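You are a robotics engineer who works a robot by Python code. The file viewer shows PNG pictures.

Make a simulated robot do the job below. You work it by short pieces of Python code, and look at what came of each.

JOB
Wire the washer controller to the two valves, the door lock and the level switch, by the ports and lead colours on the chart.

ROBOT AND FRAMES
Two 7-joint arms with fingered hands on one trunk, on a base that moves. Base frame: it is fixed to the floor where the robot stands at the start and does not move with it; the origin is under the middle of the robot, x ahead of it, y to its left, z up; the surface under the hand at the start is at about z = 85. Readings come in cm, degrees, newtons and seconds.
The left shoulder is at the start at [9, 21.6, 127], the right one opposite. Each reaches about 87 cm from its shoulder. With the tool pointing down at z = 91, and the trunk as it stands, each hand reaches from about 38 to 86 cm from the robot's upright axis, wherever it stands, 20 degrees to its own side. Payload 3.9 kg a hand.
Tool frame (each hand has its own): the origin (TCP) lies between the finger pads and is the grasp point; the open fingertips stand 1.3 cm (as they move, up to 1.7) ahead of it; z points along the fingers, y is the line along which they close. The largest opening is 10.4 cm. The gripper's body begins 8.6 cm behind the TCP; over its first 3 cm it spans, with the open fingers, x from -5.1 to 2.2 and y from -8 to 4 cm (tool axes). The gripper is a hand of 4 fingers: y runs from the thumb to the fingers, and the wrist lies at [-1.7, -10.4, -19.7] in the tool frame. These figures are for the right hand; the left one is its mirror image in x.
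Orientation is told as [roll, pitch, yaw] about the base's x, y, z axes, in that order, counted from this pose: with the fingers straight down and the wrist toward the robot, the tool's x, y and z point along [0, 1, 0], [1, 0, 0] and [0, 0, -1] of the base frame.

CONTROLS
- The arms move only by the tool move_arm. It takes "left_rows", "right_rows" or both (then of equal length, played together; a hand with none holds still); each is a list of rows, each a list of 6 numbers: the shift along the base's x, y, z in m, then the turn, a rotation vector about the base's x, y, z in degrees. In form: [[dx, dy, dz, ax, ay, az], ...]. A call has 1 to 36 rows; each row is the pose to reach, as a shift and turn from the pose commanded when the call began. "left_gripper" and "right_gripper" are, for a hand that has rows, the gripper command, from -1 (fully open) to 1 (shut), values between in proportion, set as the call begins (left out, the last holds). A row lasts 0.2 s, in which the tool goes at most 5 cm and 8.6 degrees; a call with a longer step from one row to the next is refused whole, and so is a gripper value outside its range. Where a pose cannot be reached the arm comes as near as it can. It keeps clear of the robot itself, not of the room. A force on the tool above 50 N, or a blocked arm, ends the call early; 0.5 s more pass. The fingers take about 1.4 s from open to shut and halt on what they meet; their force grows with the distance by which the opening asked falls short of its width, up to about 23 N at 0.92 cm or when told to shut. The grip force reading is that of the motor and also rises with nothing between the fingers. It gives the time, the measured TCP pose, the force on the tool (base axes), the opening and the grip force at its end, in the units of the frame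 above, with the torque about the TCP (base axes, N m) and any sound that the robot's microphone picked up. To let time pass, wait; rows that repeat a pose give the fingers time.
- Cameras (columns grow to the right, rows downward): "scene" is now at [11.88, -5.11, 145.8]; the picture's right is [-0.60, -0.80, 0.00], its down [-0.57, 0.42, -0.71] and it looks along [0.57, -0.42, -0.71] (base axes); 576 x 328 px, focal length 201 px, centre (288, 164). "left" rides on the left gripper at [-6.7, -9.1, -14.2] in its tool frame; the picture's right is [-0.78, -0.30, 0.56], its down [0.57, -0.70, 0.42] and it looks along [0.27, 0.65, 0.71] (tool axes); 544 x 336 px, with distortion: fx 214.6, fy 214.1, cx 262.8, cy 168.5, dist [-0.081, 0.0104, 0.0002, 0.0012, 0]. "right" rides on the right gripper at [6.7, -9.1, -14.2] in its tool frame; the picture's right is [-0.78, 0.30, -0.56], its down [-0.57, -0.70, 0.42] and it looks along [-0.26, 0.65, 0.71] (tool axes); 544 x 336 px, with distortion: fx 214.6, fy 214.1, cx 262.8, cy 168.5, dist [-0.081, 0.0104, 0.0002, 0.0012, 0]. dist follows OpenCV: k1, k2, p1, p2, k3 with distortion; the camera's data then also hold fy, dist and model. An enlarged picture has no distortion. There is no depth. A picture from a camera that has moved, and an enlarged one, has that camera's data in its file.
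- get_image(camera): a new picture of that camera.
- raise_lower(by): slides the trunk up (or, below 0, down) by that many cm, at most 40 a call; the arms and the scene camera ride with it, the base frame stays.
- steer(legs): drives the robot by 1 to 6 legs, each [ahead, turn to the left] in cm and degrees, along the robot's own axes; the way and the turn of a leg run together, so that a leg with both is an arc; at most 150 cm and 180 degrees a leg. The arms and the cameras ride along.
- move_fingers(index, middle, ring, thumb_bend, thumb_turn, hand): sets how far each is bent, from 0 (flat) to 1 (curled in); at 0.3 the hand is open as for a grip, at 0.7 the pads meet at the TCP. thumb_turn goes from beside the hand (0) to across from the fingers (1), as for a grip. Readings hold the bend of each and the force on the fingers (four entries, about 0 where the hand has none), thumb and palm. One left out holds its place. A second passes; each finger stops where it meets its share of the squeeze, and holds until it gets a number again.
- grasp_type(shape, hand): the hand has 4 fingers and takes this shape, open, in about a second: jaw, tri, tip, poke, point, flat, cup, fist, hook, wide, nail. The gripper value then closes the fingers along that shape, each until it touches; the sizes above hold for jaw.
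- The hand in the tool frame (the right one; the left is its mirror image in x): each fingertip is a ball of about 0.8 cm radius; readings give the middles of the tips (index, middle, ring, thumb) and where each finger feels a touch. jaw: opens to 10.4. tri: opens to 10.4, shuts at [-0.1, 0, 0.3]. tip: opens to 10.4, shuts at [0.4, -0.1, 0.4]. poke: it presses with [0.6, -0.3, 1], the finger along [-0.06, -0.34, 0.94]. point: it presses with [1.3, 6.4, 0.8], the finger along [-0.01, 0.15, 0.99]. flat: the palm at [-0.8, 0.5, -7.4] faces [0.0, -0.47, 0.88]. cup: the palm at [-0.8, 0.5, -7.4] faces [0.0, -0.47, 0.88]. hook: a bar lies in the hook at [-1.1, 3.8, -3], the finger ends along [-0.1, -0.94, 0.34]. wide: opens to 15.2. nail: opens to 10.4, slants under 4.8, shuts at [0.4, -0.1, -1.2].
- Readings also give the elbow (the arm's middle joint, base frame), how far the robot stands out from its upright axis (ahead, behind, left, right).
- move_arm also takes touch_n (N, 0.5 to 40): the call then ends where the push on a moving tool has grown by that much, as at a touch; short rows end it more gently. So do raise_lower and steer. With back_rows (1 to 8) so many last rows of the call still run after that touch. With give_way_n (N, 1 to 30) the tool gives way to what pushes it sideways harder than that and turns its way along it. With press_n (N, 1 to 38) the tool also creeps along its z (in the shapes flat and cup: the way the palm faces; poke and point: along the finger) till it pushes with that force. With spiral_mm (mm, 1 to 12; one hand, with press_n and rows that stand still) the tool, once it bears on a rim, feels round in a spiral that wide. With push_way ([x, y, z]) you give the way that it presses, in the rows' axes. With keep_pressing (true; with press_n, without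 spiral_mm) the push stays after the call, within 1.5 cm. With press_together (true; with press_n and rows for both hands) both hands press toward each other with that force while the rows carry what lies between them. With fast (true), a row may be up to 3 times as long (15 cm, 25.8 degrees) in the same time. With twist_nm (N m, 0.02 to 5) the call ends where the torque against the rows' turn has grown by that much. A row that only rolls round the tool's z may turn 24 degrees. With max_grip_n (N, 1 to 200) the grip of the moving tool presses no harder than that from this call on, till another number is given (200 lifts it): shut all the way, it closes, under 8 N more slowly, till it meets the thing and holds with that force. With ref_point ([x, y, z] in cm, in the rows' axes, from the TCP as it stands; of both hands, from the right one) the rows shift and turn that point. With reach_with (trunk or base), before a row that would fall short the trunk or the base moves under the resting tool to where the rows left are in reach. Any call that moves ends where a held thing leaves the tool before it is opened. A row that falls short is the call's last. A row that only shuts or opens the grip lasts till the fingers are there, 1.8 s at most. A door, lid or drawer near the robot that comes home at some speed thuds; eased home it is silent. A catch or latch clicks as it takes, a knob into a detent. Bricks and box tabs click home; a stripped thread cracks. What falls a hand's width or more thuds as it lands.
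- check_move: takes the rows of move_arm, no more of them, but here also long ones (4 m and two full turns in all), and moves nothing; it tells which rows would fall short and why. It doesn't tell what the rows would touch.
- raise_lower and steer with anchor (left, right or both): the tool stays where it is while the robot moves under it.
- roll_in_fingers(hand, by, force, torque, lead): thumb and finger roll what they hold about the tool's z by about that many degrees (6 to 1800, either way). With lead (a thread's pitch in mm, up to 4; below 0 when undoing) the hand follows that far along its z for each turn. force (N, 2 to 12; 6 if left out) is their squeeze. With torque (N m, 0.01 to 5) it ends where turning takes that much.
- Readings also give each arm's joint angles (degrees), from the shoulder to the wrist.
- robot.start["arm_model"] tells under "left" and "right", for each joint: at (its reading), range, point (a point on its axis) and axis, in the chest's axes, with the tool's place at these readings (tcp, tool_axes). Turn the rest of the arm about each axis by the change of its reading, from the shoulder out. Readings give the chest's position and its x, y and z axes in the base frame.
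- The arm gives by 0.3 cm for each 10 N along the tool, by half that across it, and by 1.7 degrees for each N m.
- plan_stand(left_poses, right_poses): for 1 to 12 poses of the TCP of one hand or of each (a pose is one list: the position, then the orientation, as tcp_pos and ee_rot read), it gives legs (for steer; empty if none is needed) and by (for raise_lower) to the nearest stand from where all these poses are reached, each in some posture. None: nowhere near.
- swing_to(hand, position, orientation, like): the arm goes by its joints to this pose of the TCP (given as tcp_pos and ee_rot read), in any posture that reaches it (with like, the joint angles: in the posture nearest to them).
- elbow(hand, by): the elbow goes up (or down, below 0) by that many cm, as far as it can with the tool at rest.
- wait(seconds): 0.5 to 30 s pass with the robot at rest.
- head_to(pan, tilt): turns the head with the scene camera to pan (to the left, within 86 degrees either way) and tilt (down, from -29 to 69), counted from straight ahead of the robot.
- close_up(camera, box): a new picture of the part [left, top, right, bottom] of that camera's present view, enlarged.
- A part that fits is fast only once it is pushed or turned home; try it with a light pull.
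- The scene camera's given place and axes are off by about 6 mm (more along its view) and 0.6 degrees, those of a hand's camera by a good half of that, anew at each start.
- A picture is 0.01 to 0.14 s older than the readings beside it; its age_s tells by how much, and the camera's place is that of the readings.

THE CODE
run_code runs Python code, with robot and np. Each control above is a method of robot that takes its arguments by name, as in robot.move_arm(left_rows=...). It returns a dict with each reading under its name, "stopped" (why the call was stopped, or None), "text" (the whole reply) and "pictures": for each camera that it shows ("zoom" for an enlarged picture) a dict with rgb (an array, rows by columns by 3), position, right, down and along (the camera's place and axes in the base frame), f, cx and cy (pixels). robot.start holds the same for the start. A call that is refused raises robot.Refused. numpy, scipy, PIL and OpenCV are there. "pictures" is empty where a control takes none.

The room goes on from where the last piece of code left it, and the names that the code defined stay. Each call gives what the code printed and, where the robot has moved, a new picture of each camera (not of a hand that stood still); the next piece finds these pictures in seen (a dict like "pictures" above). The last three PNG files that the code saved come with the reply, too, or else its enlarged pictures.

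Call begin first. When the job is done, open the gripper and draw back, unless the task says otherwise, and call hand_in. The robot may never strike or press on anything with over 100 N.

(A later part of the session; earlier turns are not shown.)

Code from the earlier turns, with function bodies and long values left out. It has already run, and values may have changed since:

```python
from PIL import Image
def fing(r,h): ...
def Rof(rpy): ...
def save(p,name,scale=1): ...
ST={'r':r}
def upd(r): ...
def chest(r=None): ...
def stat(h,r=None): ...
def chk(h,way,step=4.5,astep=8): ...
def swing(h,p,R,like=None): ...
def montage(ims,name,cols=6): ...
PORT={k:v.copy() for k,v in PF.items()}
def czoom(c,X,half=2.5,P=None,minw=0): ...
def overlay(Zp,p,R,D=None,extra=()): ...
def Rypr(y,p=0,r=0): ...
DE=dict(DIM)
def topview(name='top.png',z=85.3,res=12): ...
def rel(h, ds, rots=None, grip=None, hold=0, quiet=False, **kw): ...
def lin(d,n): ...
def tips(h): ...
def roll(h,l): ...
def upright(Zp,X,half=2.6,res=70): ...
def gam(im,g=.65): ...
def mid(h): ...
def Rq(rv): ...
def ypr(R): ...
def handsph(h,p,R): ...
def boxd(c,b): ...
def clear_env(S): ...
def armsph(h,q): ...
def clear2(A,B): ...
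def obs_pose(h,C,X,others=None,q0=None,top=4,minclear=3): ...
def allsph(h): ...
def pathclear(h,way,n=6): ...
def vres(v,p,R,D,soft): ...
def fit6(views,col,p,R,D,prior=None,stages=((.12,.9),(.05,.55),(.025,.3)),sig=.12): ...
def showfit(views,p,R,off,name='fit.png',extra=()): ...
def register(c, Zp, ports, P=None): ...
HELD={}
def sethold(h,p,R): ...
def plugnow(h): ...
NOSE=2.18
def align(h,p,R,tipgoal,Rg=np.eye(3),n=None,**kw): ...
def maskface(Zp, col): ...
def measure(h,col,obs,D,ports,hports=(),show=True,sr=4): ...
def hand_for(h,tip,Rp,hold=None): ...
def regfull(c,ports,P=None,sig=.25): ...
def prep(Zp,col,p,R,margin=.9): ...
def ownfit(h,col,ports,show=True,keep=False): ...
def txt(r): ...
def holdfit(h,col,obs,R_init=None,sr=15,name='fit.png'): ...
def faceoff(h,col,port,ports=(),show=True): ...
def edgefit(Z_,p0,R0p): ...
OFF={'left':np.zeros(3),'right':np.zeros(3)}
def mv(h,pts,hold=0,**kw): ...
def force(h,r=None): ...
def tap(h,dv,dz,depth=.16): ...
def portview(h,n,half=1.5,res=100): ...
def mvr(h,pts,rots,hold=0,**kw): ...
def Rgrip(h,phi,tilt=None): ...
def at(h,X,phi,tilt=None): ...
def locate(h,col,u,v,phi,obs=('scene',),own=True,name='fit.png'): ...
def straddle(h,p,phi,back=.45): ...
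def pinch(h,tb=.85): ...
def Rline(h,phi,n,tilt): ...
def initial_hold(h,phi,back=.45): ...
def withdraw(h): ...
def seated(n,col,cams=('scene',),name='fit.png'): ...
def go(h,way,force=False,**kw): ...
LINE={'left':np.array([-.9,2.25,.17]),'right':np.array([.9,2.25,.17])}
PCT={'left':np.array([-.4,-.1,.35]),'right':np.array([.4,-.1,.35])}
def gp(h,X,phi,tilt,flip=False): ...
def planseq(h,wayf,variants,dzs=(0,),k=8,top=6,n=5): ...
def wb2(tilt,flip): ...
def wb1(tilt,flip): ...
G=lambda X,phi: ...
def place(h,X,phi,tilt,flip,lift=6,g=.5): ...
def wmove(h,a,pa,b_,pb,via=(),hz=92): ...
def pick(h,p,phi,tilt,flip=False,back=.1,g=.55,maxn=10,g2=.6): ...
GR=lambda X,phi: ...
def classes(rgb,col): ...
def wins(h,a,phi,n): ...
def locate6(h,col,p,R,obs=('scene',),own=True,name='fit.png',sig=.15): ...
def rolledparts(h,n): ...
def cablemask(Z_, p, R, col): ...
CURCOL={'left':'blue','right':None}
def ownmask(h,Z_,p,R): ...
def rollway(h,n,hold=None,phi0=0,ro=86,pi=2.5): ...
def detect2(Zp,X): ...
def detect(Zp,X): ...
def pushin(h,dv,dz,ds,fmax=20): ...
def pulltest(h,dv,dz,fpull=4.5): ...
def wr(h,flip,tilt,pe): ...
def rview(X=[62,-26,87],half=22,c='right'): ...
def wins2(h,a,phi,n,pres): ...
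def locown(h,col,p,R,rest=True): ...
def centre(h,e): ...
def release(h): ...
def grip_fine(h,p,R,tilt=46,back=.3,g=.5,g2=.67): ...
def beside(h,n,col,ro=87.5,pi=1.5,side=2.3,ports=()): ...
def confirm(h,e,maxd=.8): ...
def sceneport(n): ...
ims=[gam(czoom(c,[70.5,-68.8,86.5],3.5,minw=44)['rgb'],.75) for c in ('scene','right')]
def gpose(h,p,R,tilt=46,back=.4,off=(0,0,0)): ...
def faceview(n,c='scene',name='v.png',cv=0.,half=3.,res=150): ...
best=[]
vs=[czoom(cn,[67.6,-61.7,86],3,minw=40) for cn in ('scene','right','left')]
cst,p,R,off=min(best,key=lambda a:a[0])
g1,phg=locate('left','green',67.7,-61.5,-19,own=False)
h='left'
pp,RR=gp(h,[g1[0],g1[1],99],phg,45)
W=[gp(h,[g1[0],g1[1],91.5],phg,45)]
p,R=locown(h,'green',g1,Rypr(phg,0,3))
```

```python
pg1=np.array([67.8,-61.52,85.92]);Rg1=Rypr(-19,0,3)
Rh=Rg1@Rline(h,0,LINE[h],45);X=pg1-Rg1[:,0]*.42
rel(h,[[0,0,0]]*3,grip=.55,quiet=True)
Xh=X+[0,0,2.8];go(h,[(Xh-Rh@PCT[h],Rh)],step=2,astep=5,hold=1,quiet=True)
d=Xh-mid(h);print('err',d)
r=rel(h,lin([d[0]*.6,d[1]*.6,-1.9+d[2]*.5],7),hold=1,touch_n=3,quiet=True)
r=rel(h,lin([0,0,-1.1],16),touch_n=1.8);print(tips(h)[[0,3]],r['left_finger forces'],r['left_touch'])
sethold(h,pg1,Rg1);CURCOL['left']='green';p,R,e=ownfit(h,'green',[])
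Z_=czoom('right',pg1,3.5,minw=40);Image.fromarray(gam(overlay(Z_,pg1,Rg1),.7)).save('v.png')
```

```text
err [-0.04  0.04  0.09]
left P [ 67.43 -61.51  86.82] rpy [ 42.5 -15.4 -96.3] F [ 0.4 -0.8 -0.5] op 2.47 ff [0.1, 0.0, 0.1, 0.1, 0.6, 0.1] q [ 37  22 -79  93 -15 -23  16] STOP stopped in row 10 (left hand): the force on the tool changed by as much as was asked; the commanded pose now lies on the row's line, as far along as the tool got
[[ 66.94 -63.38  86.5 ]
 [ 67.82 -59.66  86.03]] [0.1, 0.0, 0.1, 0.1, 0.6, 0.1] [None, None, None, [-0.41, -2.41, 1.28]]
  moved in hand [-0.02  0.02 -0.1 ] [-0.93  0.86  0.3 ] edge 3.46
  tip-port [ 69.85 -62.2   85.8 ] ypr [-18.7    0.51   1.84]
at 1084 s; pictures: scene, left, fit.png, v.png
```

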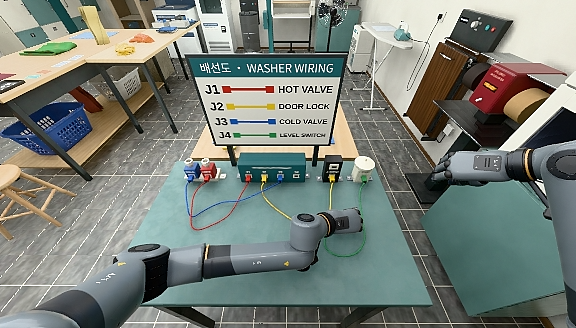

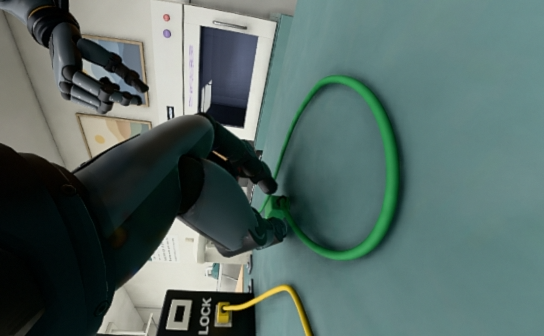

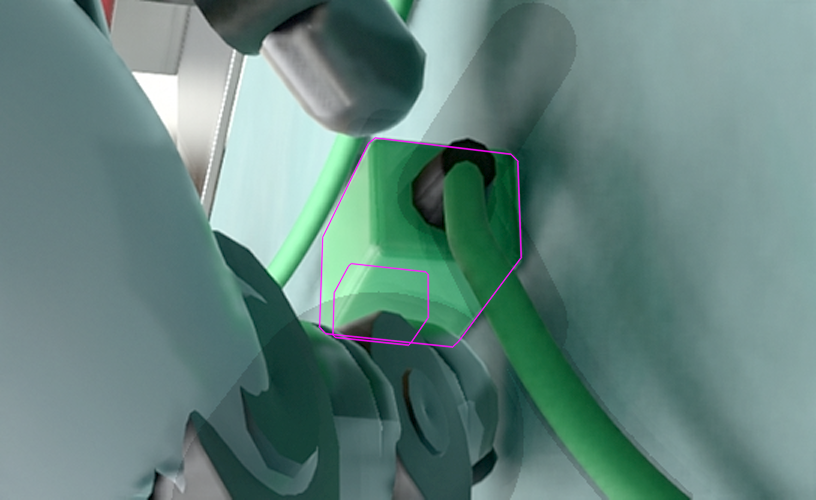

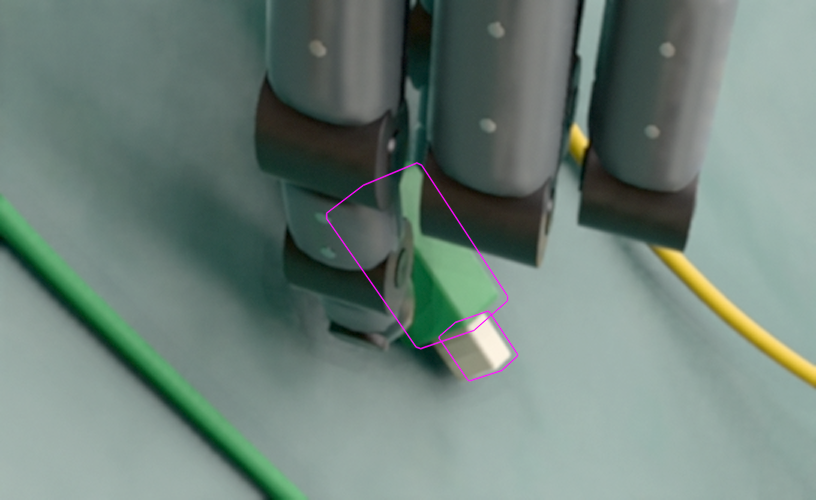

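```python
rel(h,[[0,0,.04]],hold=1,quiet=True)
r=rel(h,[[0,0,0]]*8,grip=1,max_grip_n=200);fing(r,h)
if min(r['left_finger forces'][0],r['left_finger forces'][4])>18:
    sethold(h,pg1,Rypr(-21,0,5))
    r=rel(h,lin([0,.5,5],4),hold=1)
    W=[hand_for(h,[69,-56,94],Rypr(-35,0,-20))];pathclear(h,W);go(h,W,step=2,astep=6,hold=1);fing(ST['r'],h)
    H0=HELD[h];p,R,off=holdfit(h,'green',['scene','right'],sr=6)
```

```text
left P [ 67.46 -61.51  86.86] rpy [ 42.5 -15.5 -96.3] F [-0.2 -0.1 -0.1] op 0.74 ff [21.6, 0.0, 0.0, 0.0, 21.6, 0.0] q [ 37  22 -79  93 -15 -23  16]  
  bend [0.69, 1.0, 1.0, 0.67, 1.0] tips [[-0.82, 1.0, 0.41], [1.1, -0.28, -5.64], [3.0, -0.55, -6.35], [0.21, -1.02, 0.16]] ff [21.6, 0.0, 0.0, 0.0, 21.6, 0.0]
left P [ 67.57 -61.08  91.88] rpy [ 42.4 -15.5 -96.2] F [ 0.1  0.9 -0.4] op 0.77 ff [22.7, 0.0, 0.0, 0.0, 22.8, 0.0] q [ 43  26 -80 102  -8 -29  16]  
err 0.0 margin 39 hand-env 4.9 arm-env 10.9 other 17.7 q_end [ 39.  43. -75. 103.   3.  13.  19.]
left P [ 66.99 -54.36  94.96] rpy [  34.9  -39.1 -106.9] F [-0.5 -0.6 -0.3] op 0.77 ff [23.3, 0.0, 0.1, 0.1, 23.4, 0.0] q [ 39  43 -75 103   2  12  19]  
  bend [0.69, 1.0, 1.0, 0.67, 1.0] tips [[-0.82, 1.0, 0.41], [1.1, -0.28, -5.64], [2.97, -0.4, -6.42], [0.13, -1.06, 0.25]] ff [23.3, 0.0, 0.1, 0.1, 23.4, 0.0]
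plug [ 67.08 -54.86  94.19] ypr [-34.94   3.76 -18.75] cost 474 off [[0.15, -0.09, -0.08], [0.02, 0.1, -0.01], [-0.14, 0.02, 0.08]] pinch in plug frame [-0.6  -1.22  0.45] [-0.53  1.05  0.41]
at 1091 s; pictures: scene, left, fit.png
```

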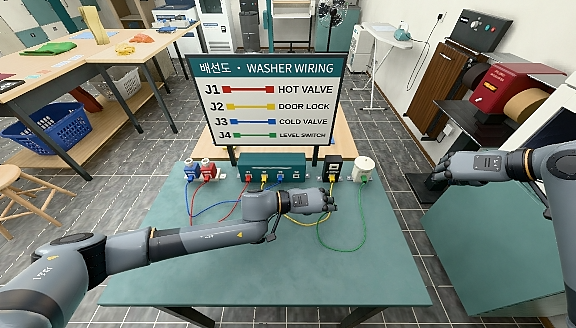

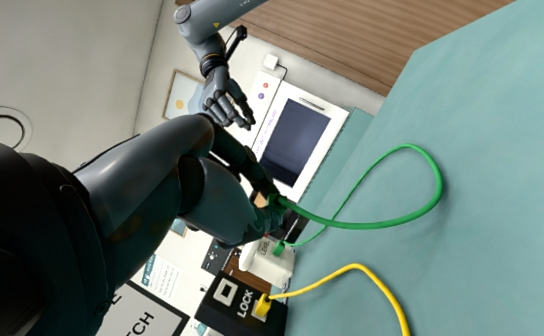

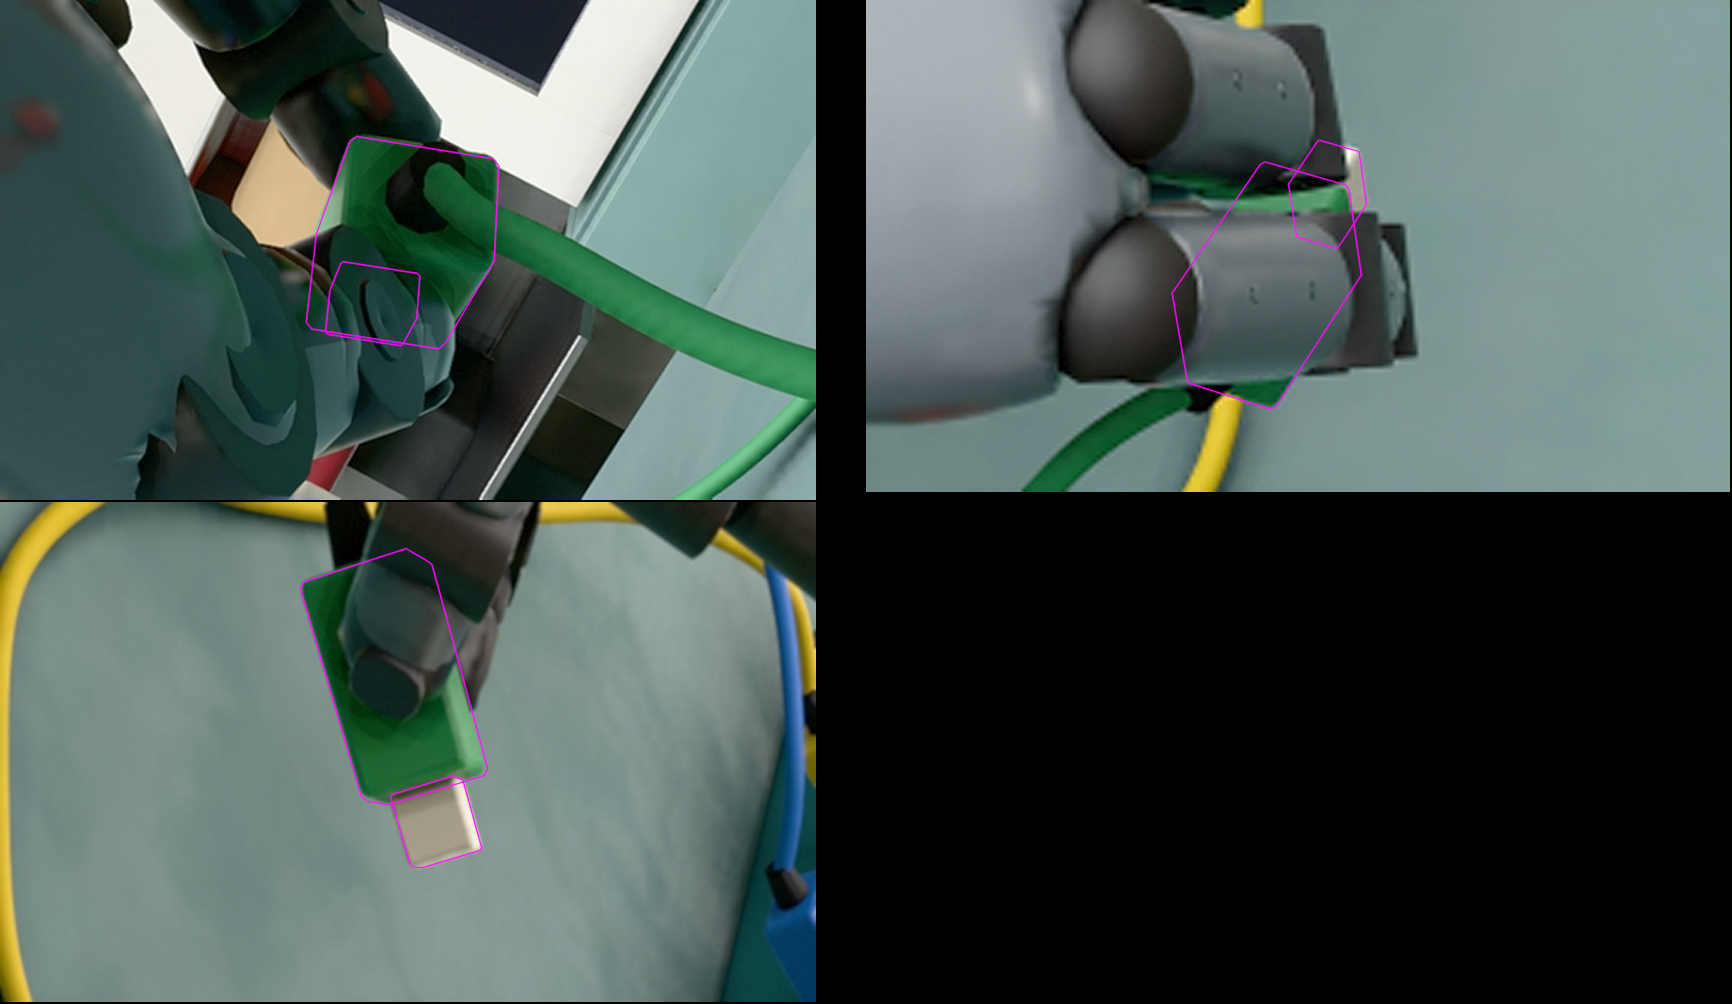

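```python
print(HELD[h]);rolledparts(h,'J4')
X=PORT['J4']
W=[hand_for(h,X+[-9,-2,6],Rypr(-15,0,22)),hand_for(h,X+[-6,0.5,5],Rypr(0,0,60)),hand_for(h,X+[-4.5,1.2,3.5],Rypr(0,1.2,88)),hand_for(h,X+[-1.5,1.3,1.2],Rypr(0,1.2,88))]
o=pathclear(h,W);print(o[:,1].round(),o[:,2].round(1));chk(h,W)
go(h,W[:3],step=2.5,astep=6,hold=1)
CURCOL['left']='green';p,R,e=ownfit(h,'green',[]);rview([74,-52,88],12,'right')
```

```text
(array([-0.23, -0.15,  1.02]), array([[ 0.64,  0.41,  0.65],
       [ 0.2 , -0.91,  0.37],
       [ 0.74, -0.11, -0.66]]))
  idxPIP [-4.43 -3.5  -2.83]  idxMCP [-8.2  -6.9  -2.37]  ringPIP [-1.98 -5.7   0.6 ]  ringMCP [-5.35 -9.53 -0.26]  cam [-18.53  -2.46   7.11]
err 0.0 margin 24 hand-env 0.6 arm-env 12.9 other 18.2 q_end [  74.   12. -101.   80.   31.  -84.  -22.]
[37. 33. 30. 28. 26. 25. 24. 25. 27. 29. 32. 36. 36. 33. 31. 29. 27. 25.
 26. 27. 28. 29. 30. 31.] [7.4 7.7 8.  8.4 8.7 9.1 8.7 8.2 7.8 7.4 7.  6.6 6.  5.3 4.7 4.1 3.5 2.9
 2.5 2.1 1.8 1.4 1.  0.6]
every row is in reach
left fingertips at the last pose, as now bent (base frame): [[64.2, -64.5, 89.2], [59.5, -68.0, 92.0], [59.7, -69.7, 93.0], [64.3, -64.3, 91.4]]
left P [ 76.82 -44.19  92.65] rpy [ 71.2  63.5 -65.5] F [-0.2  0.  -0.3] op 0.77 ff [21.2, 0.0, 0.0, 0.1, 21.0, 0.0] q [  82   15 -106   91   38  -87  -14]  
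  moved in hand [-0.02 -0.08 -0.07] [ 0.58  0.08 -0.27] edge 3.71
  tip-port [ 79.56 -43.4   92.44] ypr [-0.22  0.96 88.51]
at 1095 s; pictures: scene, left, fit.png, v.png
```

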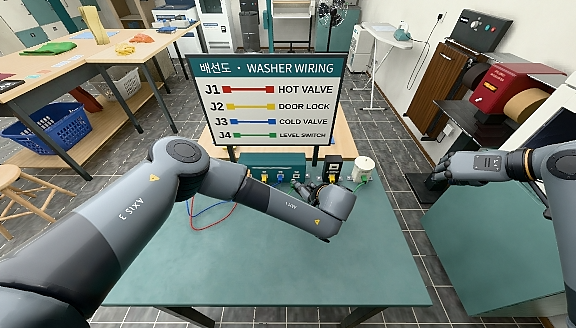

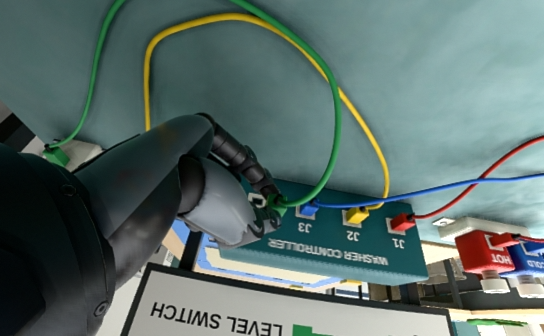

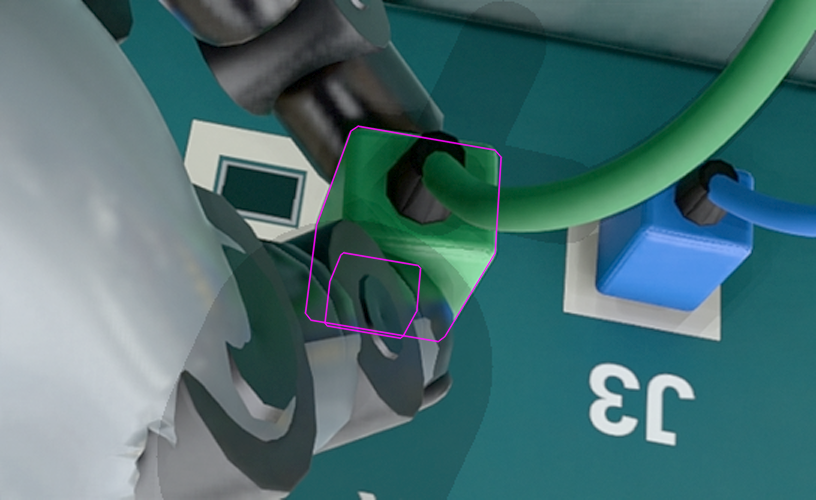

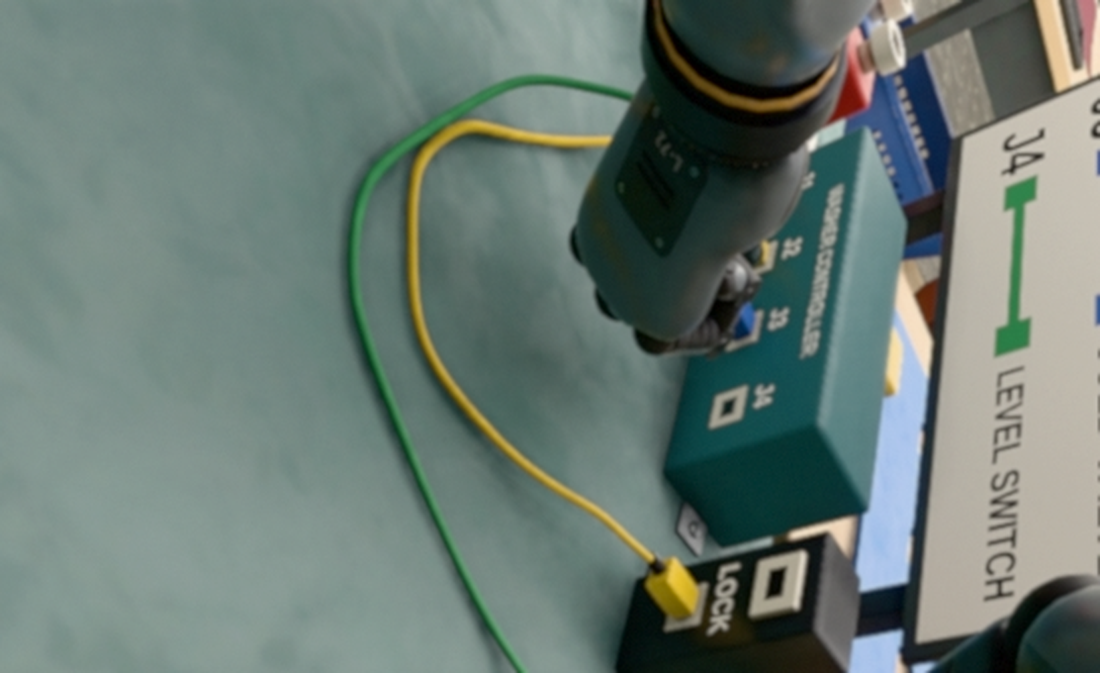

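```python
CURCOL['left']=None;Rg=Rypr(0,.8,89.5)
go(h,[hand_for(h,X+[-1.4,1.5,1.2],Rg)],step=1.5,astep=3,hold=1,quiet=True)
p,R=plugnow(h);d=X+[-.7,1.5,0.1]-(p+R[:,0]*NOSE)
r=rel(h,lin(d,8),touch_n=2.2,hold=2)
r=rel(h,lin([1.2,0,0],22),touch_n=2.2)
confirm(h,np.zeros(3))
im=faceview('J4',cv=.8);p,R,e=ownfit(h,'green',[])
```

```text
left P [ 80.68 -44.08  89.38] rpy [ 72.6  64.8 -64.5] F [ 0.4 -0.  -0.6] op 0.77 ff [21.0, 0.0, 0.0, 0.0, 21.0, 0.0] q [  79   10 -109   78   37  -80  -18]  
left P [ 81.54 -43.99  89.4 ] rpy [ 72.6  64.8 -64.4] F [-0.5 -0.5 -0.4] op 0.77 ff [21.2, 0.1, 0.1, 0.0, 21.3, 0.0] q [  79    9 -109   75   37  -78  -20] STOP stopped in row 22 (left hand): the force on the tool changed by as much as was asked; the commanded pose now lies on the row's line, as far along as the tool got
  0.1 [-3.62  0.37  0.16]
zero at -0.08
  moved in hand [-0.05  0.02 -0.1 ] [-1.05 -0.15  0.49] edge 3.12
  tip-port [ 84.21 -43.03  89.1 ] ypr [ 0.37  0.73 88.32]
at 1105 s; pictures: scene, left, v.png, fit.png
```

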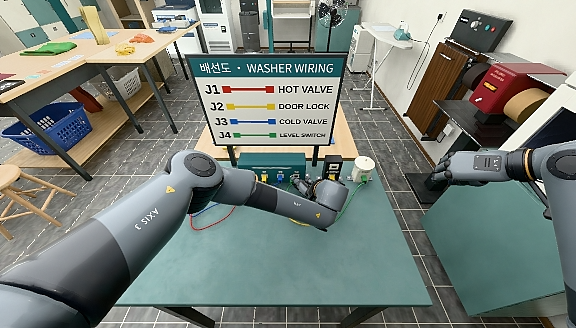

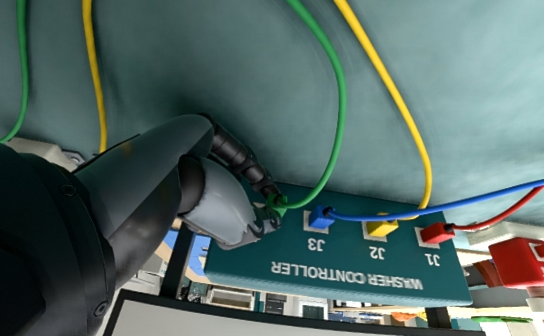

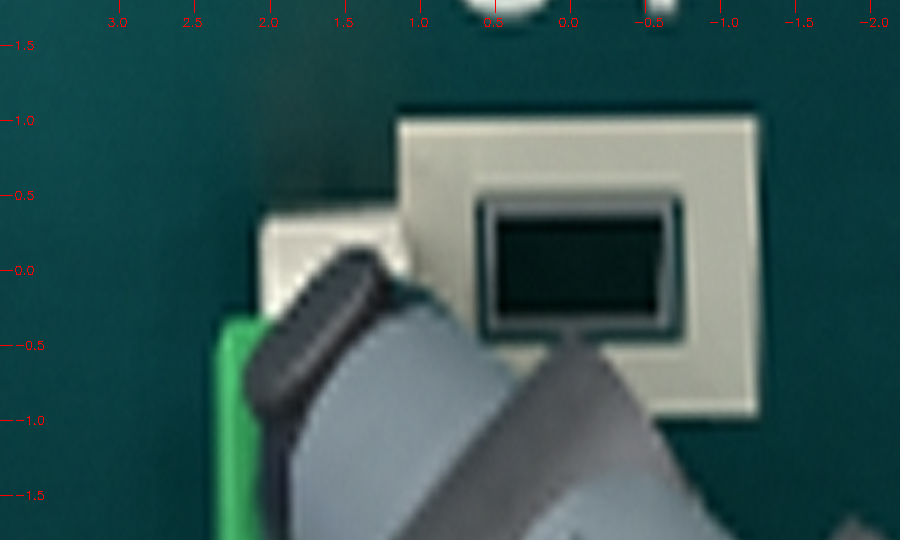

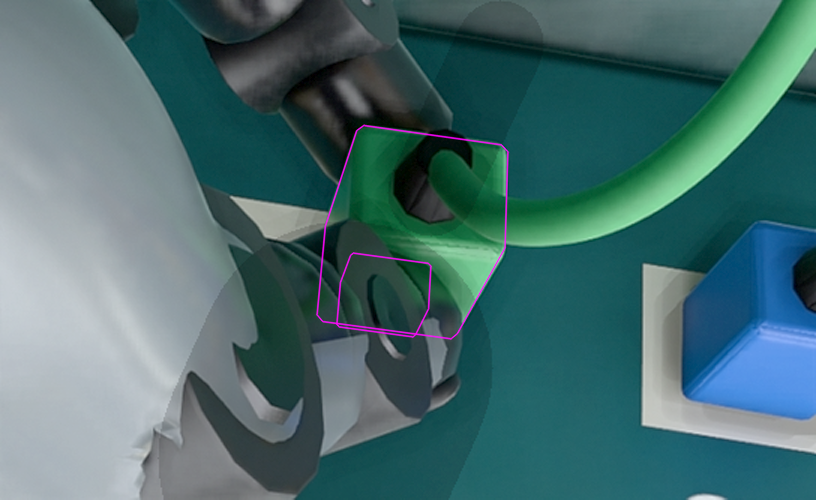

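```python
centre(h,np.array([0,1.65,0.08]));print(tap(h,0,0,.25));im=faceview('J4',half=2.2)
```

```text
free [-0.02  0.16  0.12]
[-2.42  0.06 -0.11]
at 1109 s; pictures: scene, left, v.png
```

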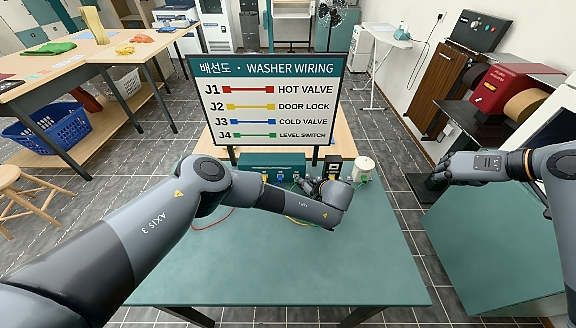

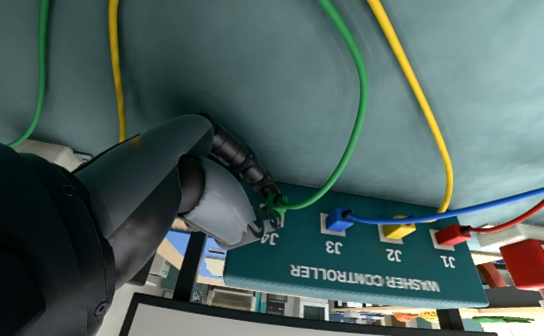

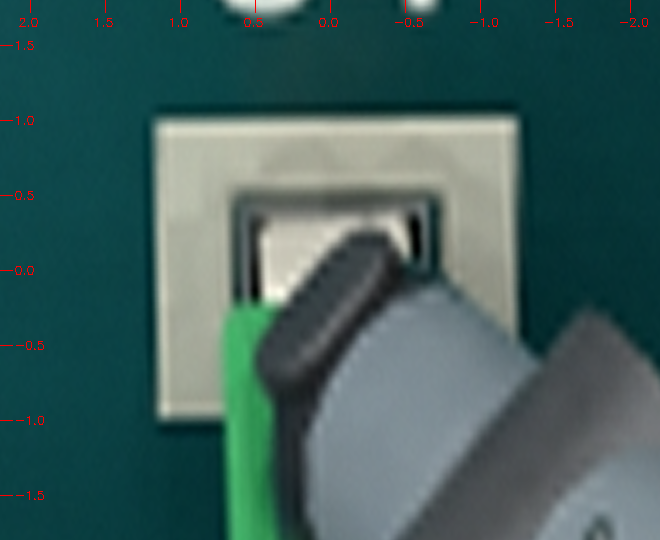

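```python
dz=0
for d in [.45,.65,.85,1.05,1.25,1.45,1.6,1.75]:
    dv=max(0,.22*(d-.4));r=pushin(h,dv,dz,[d],fmax=17)
    if r.get('heard') or force(h)[0]<-17: break
sceneport('J4')
```

```text
d 0.45 [-4.1 -0.  -0.2] op 0.78 ff [21.9, 0.1, 0.1, 0.0, 21.5, 0.0] None
d 0.65 [-6.5 -0.3 -0.3] op 0.78 ff [22.4, 0.0, 0.0, 0.0, 22.2, 0.0] None
d 0.85 [-7.8 -0.8  0.1] op 0.78 ff [22.8, 0.0, 0.0, 0.1, 22.6, 0.0] None
d 1.05 [-9.2 -1.2  1. ] op 0.78 ff [23.0, 0.0, 0.0, 0.1, 23.4, 0.0] None
d 1.25 [-12.6  -0.7   0. ] op 0.79 ff [23.8, 0.0, 0.1, 0.0, 23.8, 0.1] None
d 1.45 [-14.   -2.2   0.6] op 0.81 ff [24.2, 0.0, 0.0, 0.1, 24.4, 0.0] None
d 1.60 [-11.6  -1.3   0.4] op 0.81 ff [23.8, 0.1, 0.0, 0.1, 23.8, 0.0] snap
at 1114 s; pictures: scene, left, v.png
```

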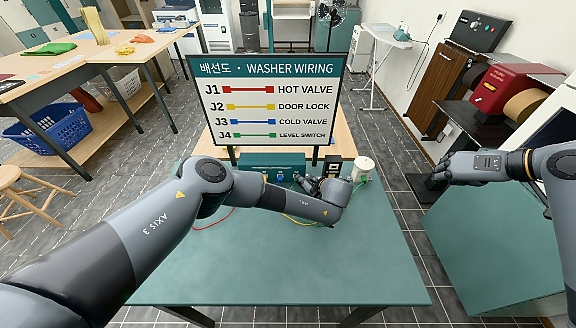

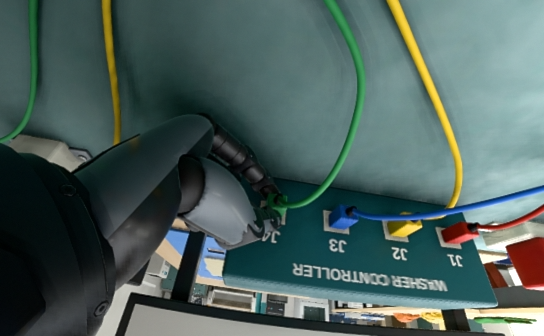

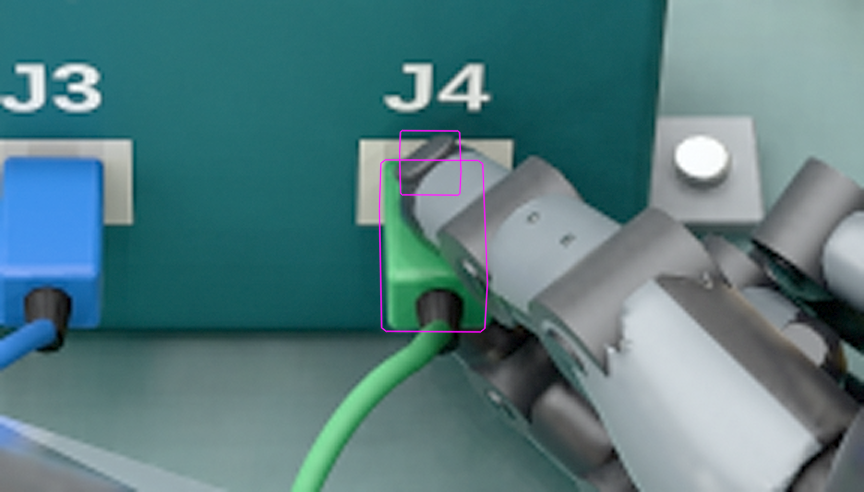

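```python
dv=.12
ok=pulltest(h,dv,dz)
if ok:
    mv(h,[[OFF[h][0]+.05,dv,dz]],hold=1)
    r=rel(h,[[0,0,0]]*6,grip=.68);print(tips(h)[[0,3]]-PORT['J4'])
    r=rel(h,lin([-1.3,-1.7,.1],6),touch_n=3);print(tips(h)[[0,3]]-PORT['J4'])
    r=rel(h,lin([-1.8,-.6,3.2],6),touch_n=3);r=rel(h,lin([-3,0,5],4),hold=1)
    seated('J4','green',('left','scene'),name='v.png')
```

```text
d 1.35 [-9.1 -0.6  0.3] None
d 1.10 [-3.7 -0.9 -0.6] None
d 0.98 [-2.8 -0.7 -0.5] None
d 0.86 [-1.2  0.1 -0.5] None
d 0.74 [ 3.4 -1.3 -1.6] None
d 0.62 [ 5.1 -1.  -1. ] None
HOLDS; rest at 0.85 [ 2.5  -0.58  0.11]
left P [ 82.38 -45.44  89.26] rpy [ 72.6  64.8 -64.5] F [-0.2 -0.6  0.2] op 1.56 ff [0.0, 0.0, 0.0, 0.0, 0.0, 0.1] q [  78    6 -108   70   38  -78  -22]  
[[-1.67 -0.52 -1.53]
 [-1.89  0.11  1.64]]
left P [ 81.11 -47.1   89.47] rpy [ 72.6  64.7 -64.4] F [-0.1  0.5  0.8] op 1.56 ff [0.1, 0.1, 0.1, 0.0, 0.0, 0.0] q [  78    4 -107   69   38  -79  -21]  
[[-2.94 -2.18 -1.32]
 [-3.17 -1.55  1.85]]
left P [ 79.29 -47.7   92.56] rpy [ 72.5  64.8 -64.8] F [-0.1  0.7  0.6] op 1.56 ff [0.1, 0.0, 0.1, 0.0, 0.1, 0.0] q [  82    6 -105   77   40  -84  -20]  
left P [ 76.44 -47.61  97.56] rpy [ 72.5  64.8 -64.7] F [0.9 1.  0.6] op 1.56 ff [0.1, 0.1, 0.0, 0.2, 0.0, 0.0] q [  85   11 -100   89   41  -92  -19]
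at 1126 s; pictures: scene, left, v.png
```

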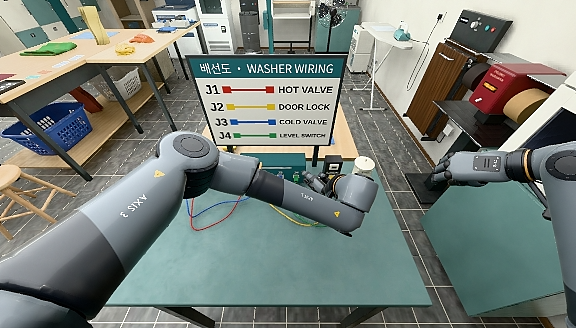

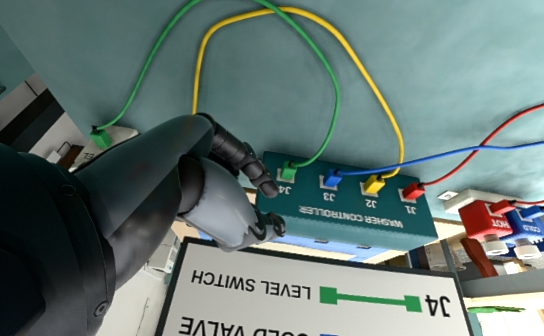

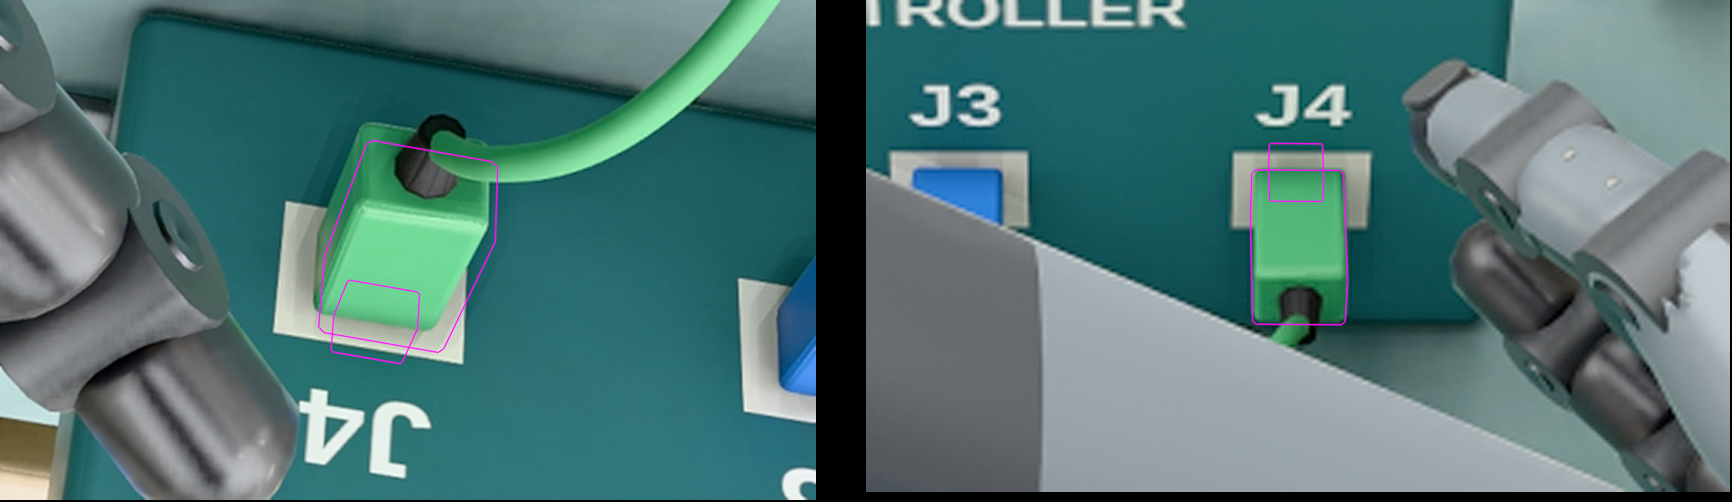

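```python
rel(h,lin([-6,3,7],4),quiet=True)
W=[(np.array([66,-22,109.]),Rof([42,-10,-70])),(np.array([60,2,110.]),Rof([30,0,-70]))];pathclear(h,W);go(h,W,step=3.5,astep=7,hold=1)
rel('left',[[0,0,0]]*8,grip=-1)
rel('right',lin([-8,-2,4],4),quiet=True);rel('right',[[0,0,0]]*8,grip=-1)
r=upd(robot.wait(seconds=5));print(r.get('heard'))
topview()
ims=[]
for n in ['J1','J2','J3','J4','hot','lock','cold','level']:
    Z_=czoom('scene',PORT[n]-[.8,0,-.6],3.0,minw=40);im=gam(overlay(Z_,PORT[n]-[1.3,0,0],Rypr(0,0,90)),.75);w=im.shape[1];ims.append(im[:,w//2-215:w//2+215])
montage(ims,'v.png',4)
Z_=czoom('scene',[88,-37,100],36);save(Z_,'s.png',2.2)
```

```text
err 12.3 margin 0 hand-env 15.6 arm-env 29.3 other 25.4 q_end [ 70. 141. -99. 121. -23.  42.  56.]
Traceback (most recent call last):
  File "code241", line 2, in <module>
    W=[(np.array([66,-22,109.]),Rof([42,-10,-70])),(np.array([60,2,110.]),Rof([30,0,-70]))];pathclear(h,W);go(h,W,step=3.5,astep=7,hold=1)
                                                                                                           ~~^^^^^^^^^^^^^^^^^^^^^^^^^^^^^
  File "code88", line 7, in go
    if 'fall short' in t: raise RuntimeError(t)
                          ^^^^^^^^^^^^^^^^^^^^^
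RuntimeError: left hand would fall short: row 9, 10, 11, 12, 13, 14, 15, 16, 17, 18, 19, 20 (row 9: the arm would meet the robot's body; short by 0.7 cm and 2.0 degrees; another posture of the arm reaches the last pose; with reach_with the robot looks for a place from which the rows are in reach)
left fingertips at the last pose, as now bent (base frame): [[57.8, -16.6, 109.2], [56.8, -14.8, 114.5], [58.1, -14.4, 116.2], [58.2, -13.4, 109.7]]
at 1128 s; pictures: scene, left
```

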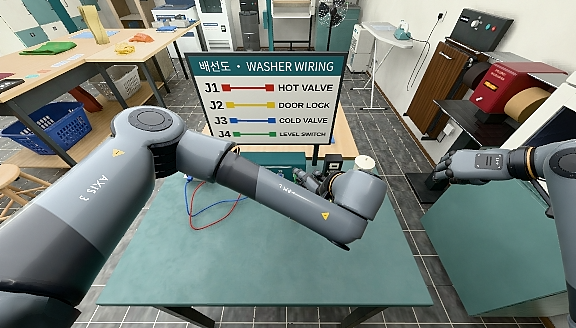

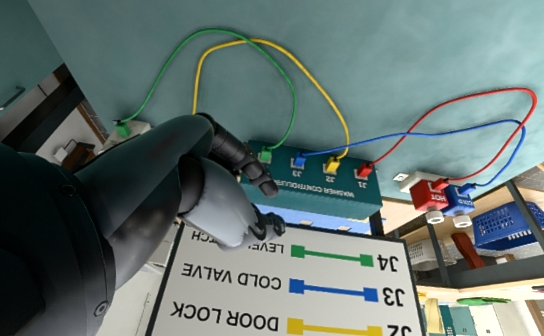

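```python
r=upd(robot.raise_lower(by=10));stat('left')
W=[(np.array([70,-30,106.]),Rof([45,10,-70])),(np.array([68,4,108.]),Rof([40,0,-90]))];pathclear(h,W);go(h,W,step=3.5,astep=7,hold=1)
rel('left',[[0,0,0]]*8,grip=-1)
rel('right',lin([-4,-4,0],3),quiet=True);rel('right',[[0,0,0]]*8,grip=-1)
r=upd(robot.wait(seconds=5));print(r.get('heard'))
topview()
ims=[]
for n in ['J1','J2','J3','J4','hot','lock','cold','level']:
    Z_=czoom('scene',PORT[n]-[.8,0,-.6],3.0,minw=40);im=gam(overlay(Z_,PORT[n]-[1.3,0,0],Rypr(0,0,90)),.75);w=im.shape[1];ims.append(im[:,w//2-215:w//2+215])
montage(ims,'v.png',4)
Z_=czoom('scene',[88,-37,98],30);save(Z_,'s.png',2.2)
```

```text
left P [ 70.29 -44.74 114.61] rpy [ 72.4  64.8 -64.6] F [ 0.7 -0.3 -0.2] op 1.56 ff [0.1, 0.0, 0.0, 0.1, 0.0, 0.0] q [  90   22  -94  112   46 -105  -15]  
err 0.0 margin 6 hand-env 15.9 arm-env 30.4 other 22.9 q_end [ 11. 113. -57. 100.  11.  44.   5.]
left P [ 67.92   4.05 107.82] rpy [ 39.8   0.1 -90.2] F [-1.7  0.7  0.5] op 1.56 ff [0.1, 0.1, 0.0, 0.0, 0.0, 0.0] q [-34 100  -4  93  -9  46  19]  
left P [ 67.93   4.05 107.8 ] rpy [ 39.8   0.1 -90.2] F [-0.  -0.   0.2] op 10.4 ff [0.2, 0.0, 0.0, 0.1, 0.0, 0.0] q [-34 100  -4  93  -9  46  19]  
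right P [ 64.11 -87.21 115.95] rpy [-30.    0.2  69.8] F [ 0.  -0.   0.1] op 9.49 ff [0.0, 0.1, 0.0, 0.1, 0.1, 0.0] q [-10  42  39 125  82 -92 -72]  
None
at 1154 s; pictures: scene, right, left, top.png, v.png, s.png
```

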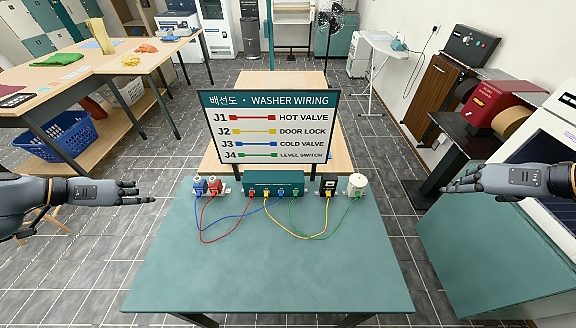

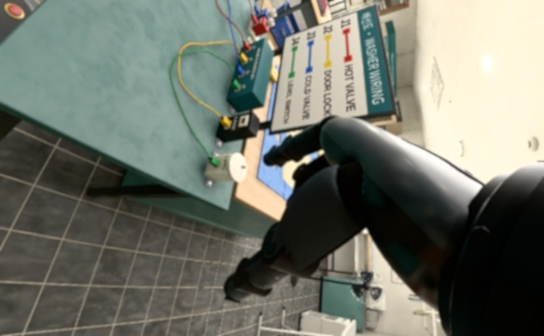

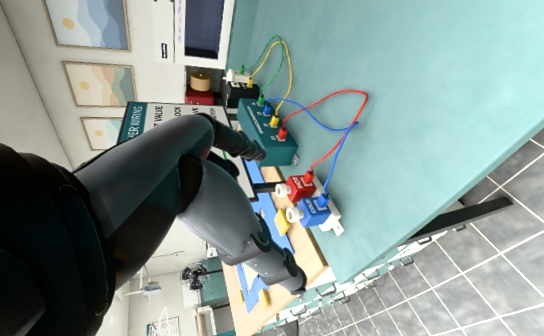

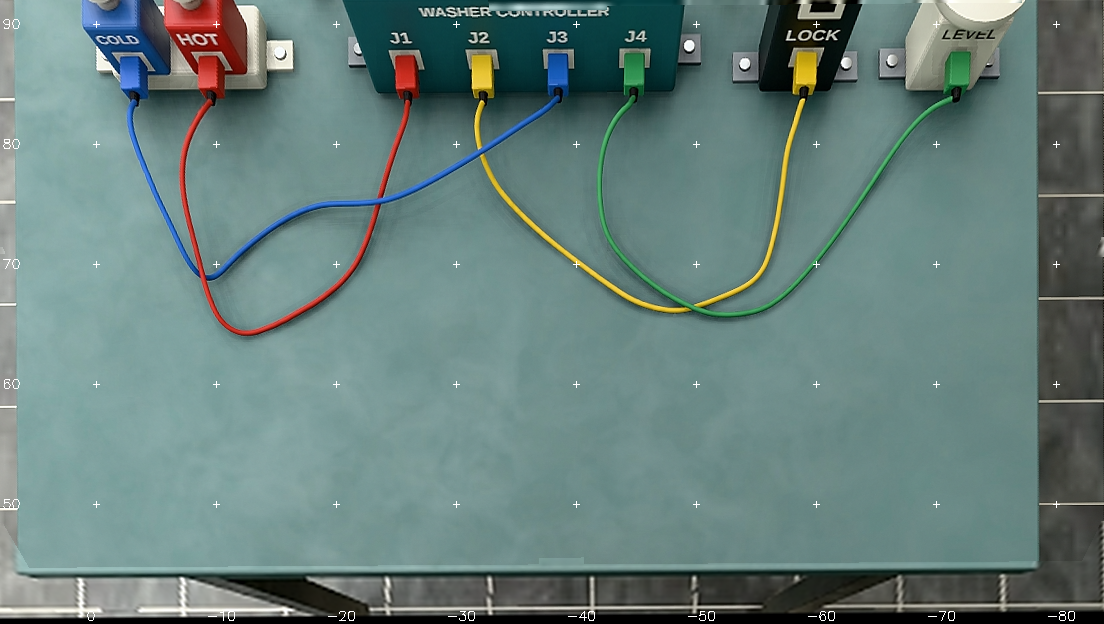

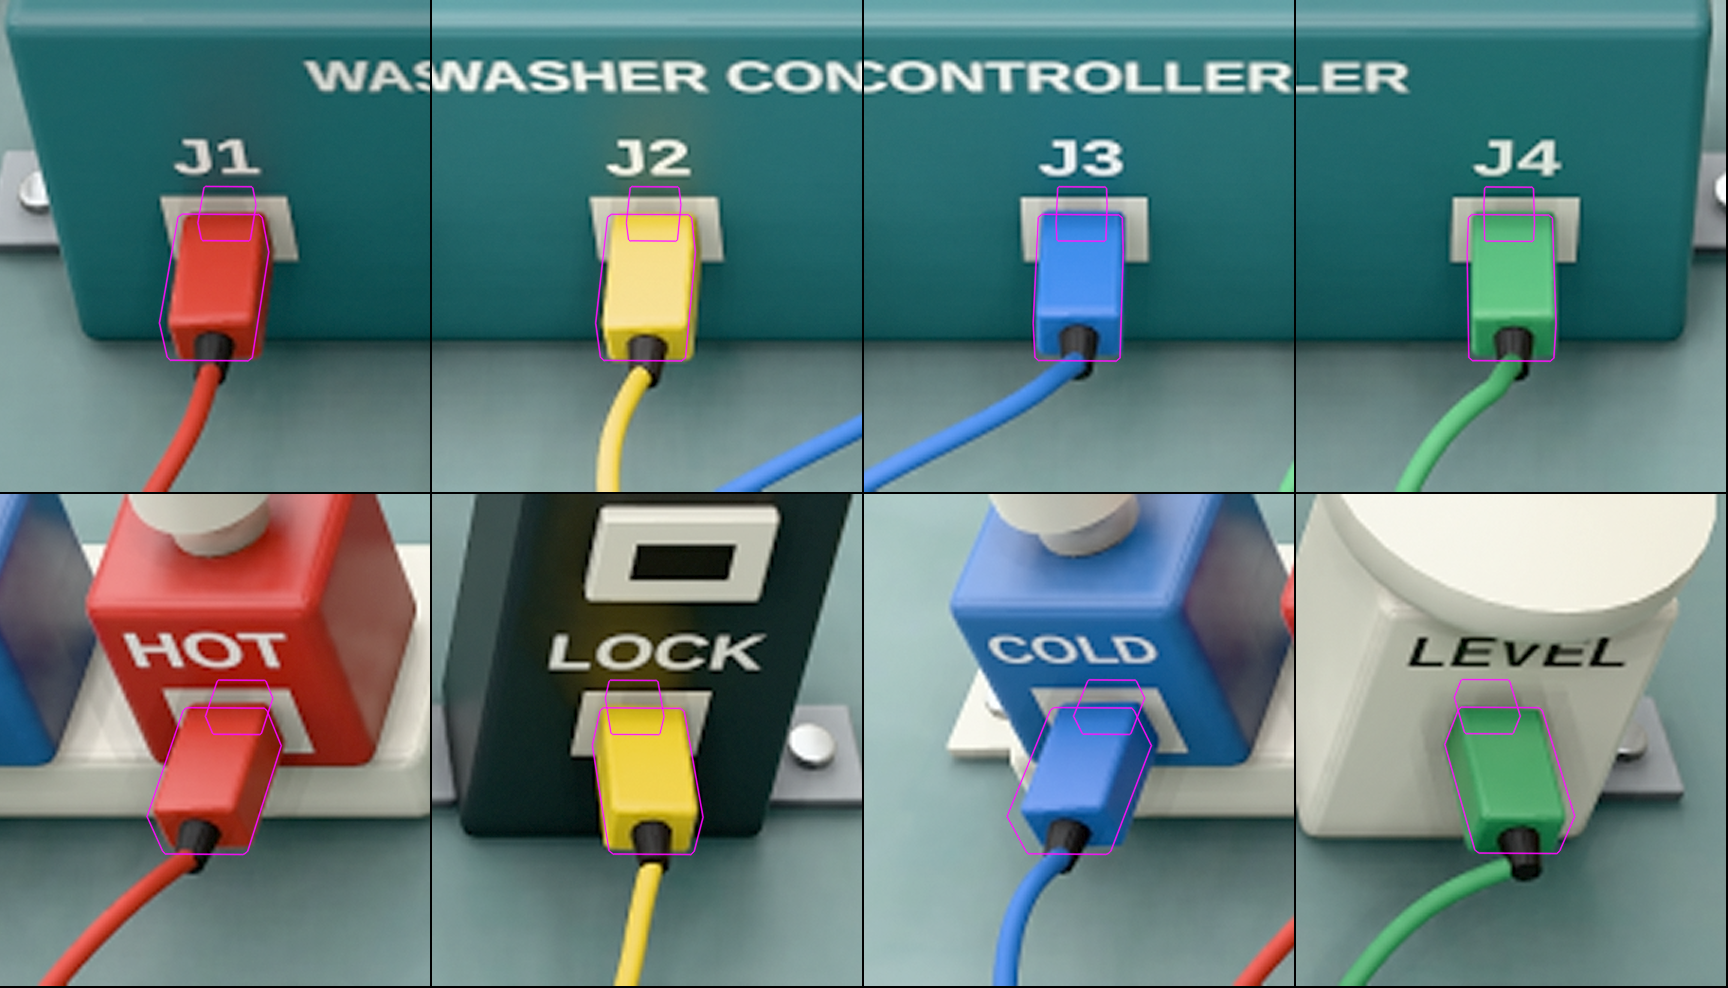

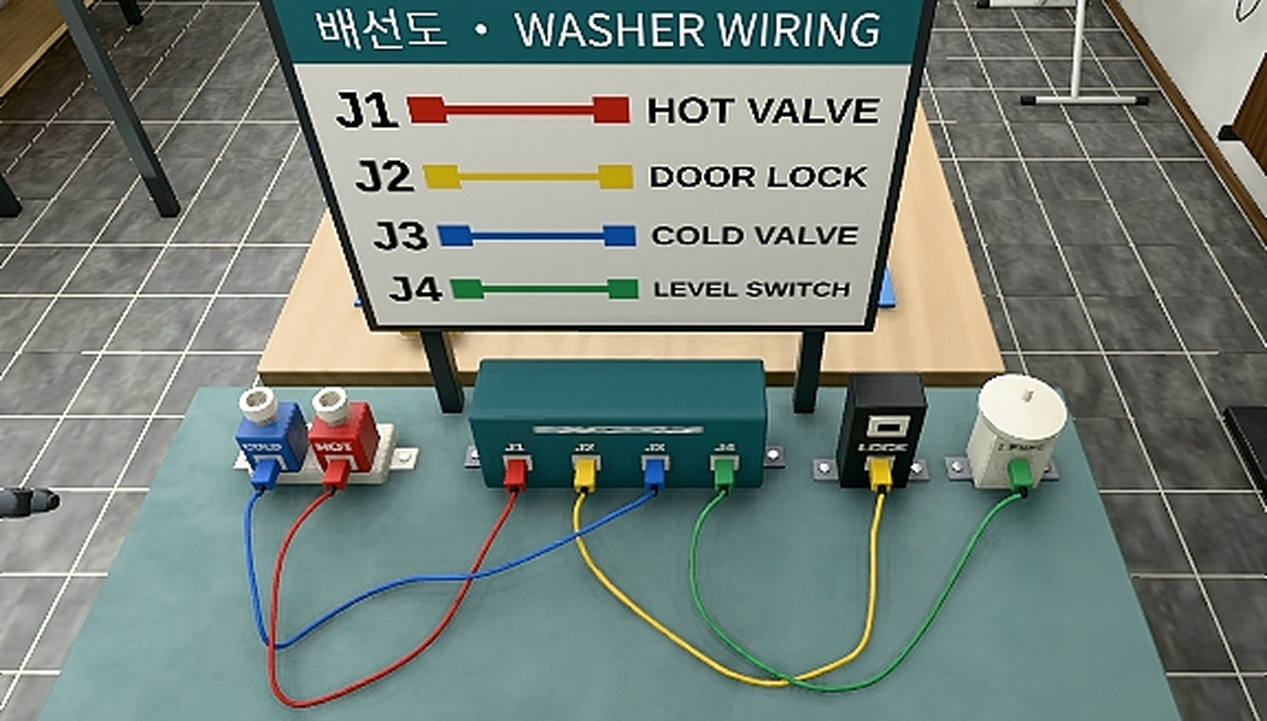

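Request:
hand_in()

```text
Handed in.
```

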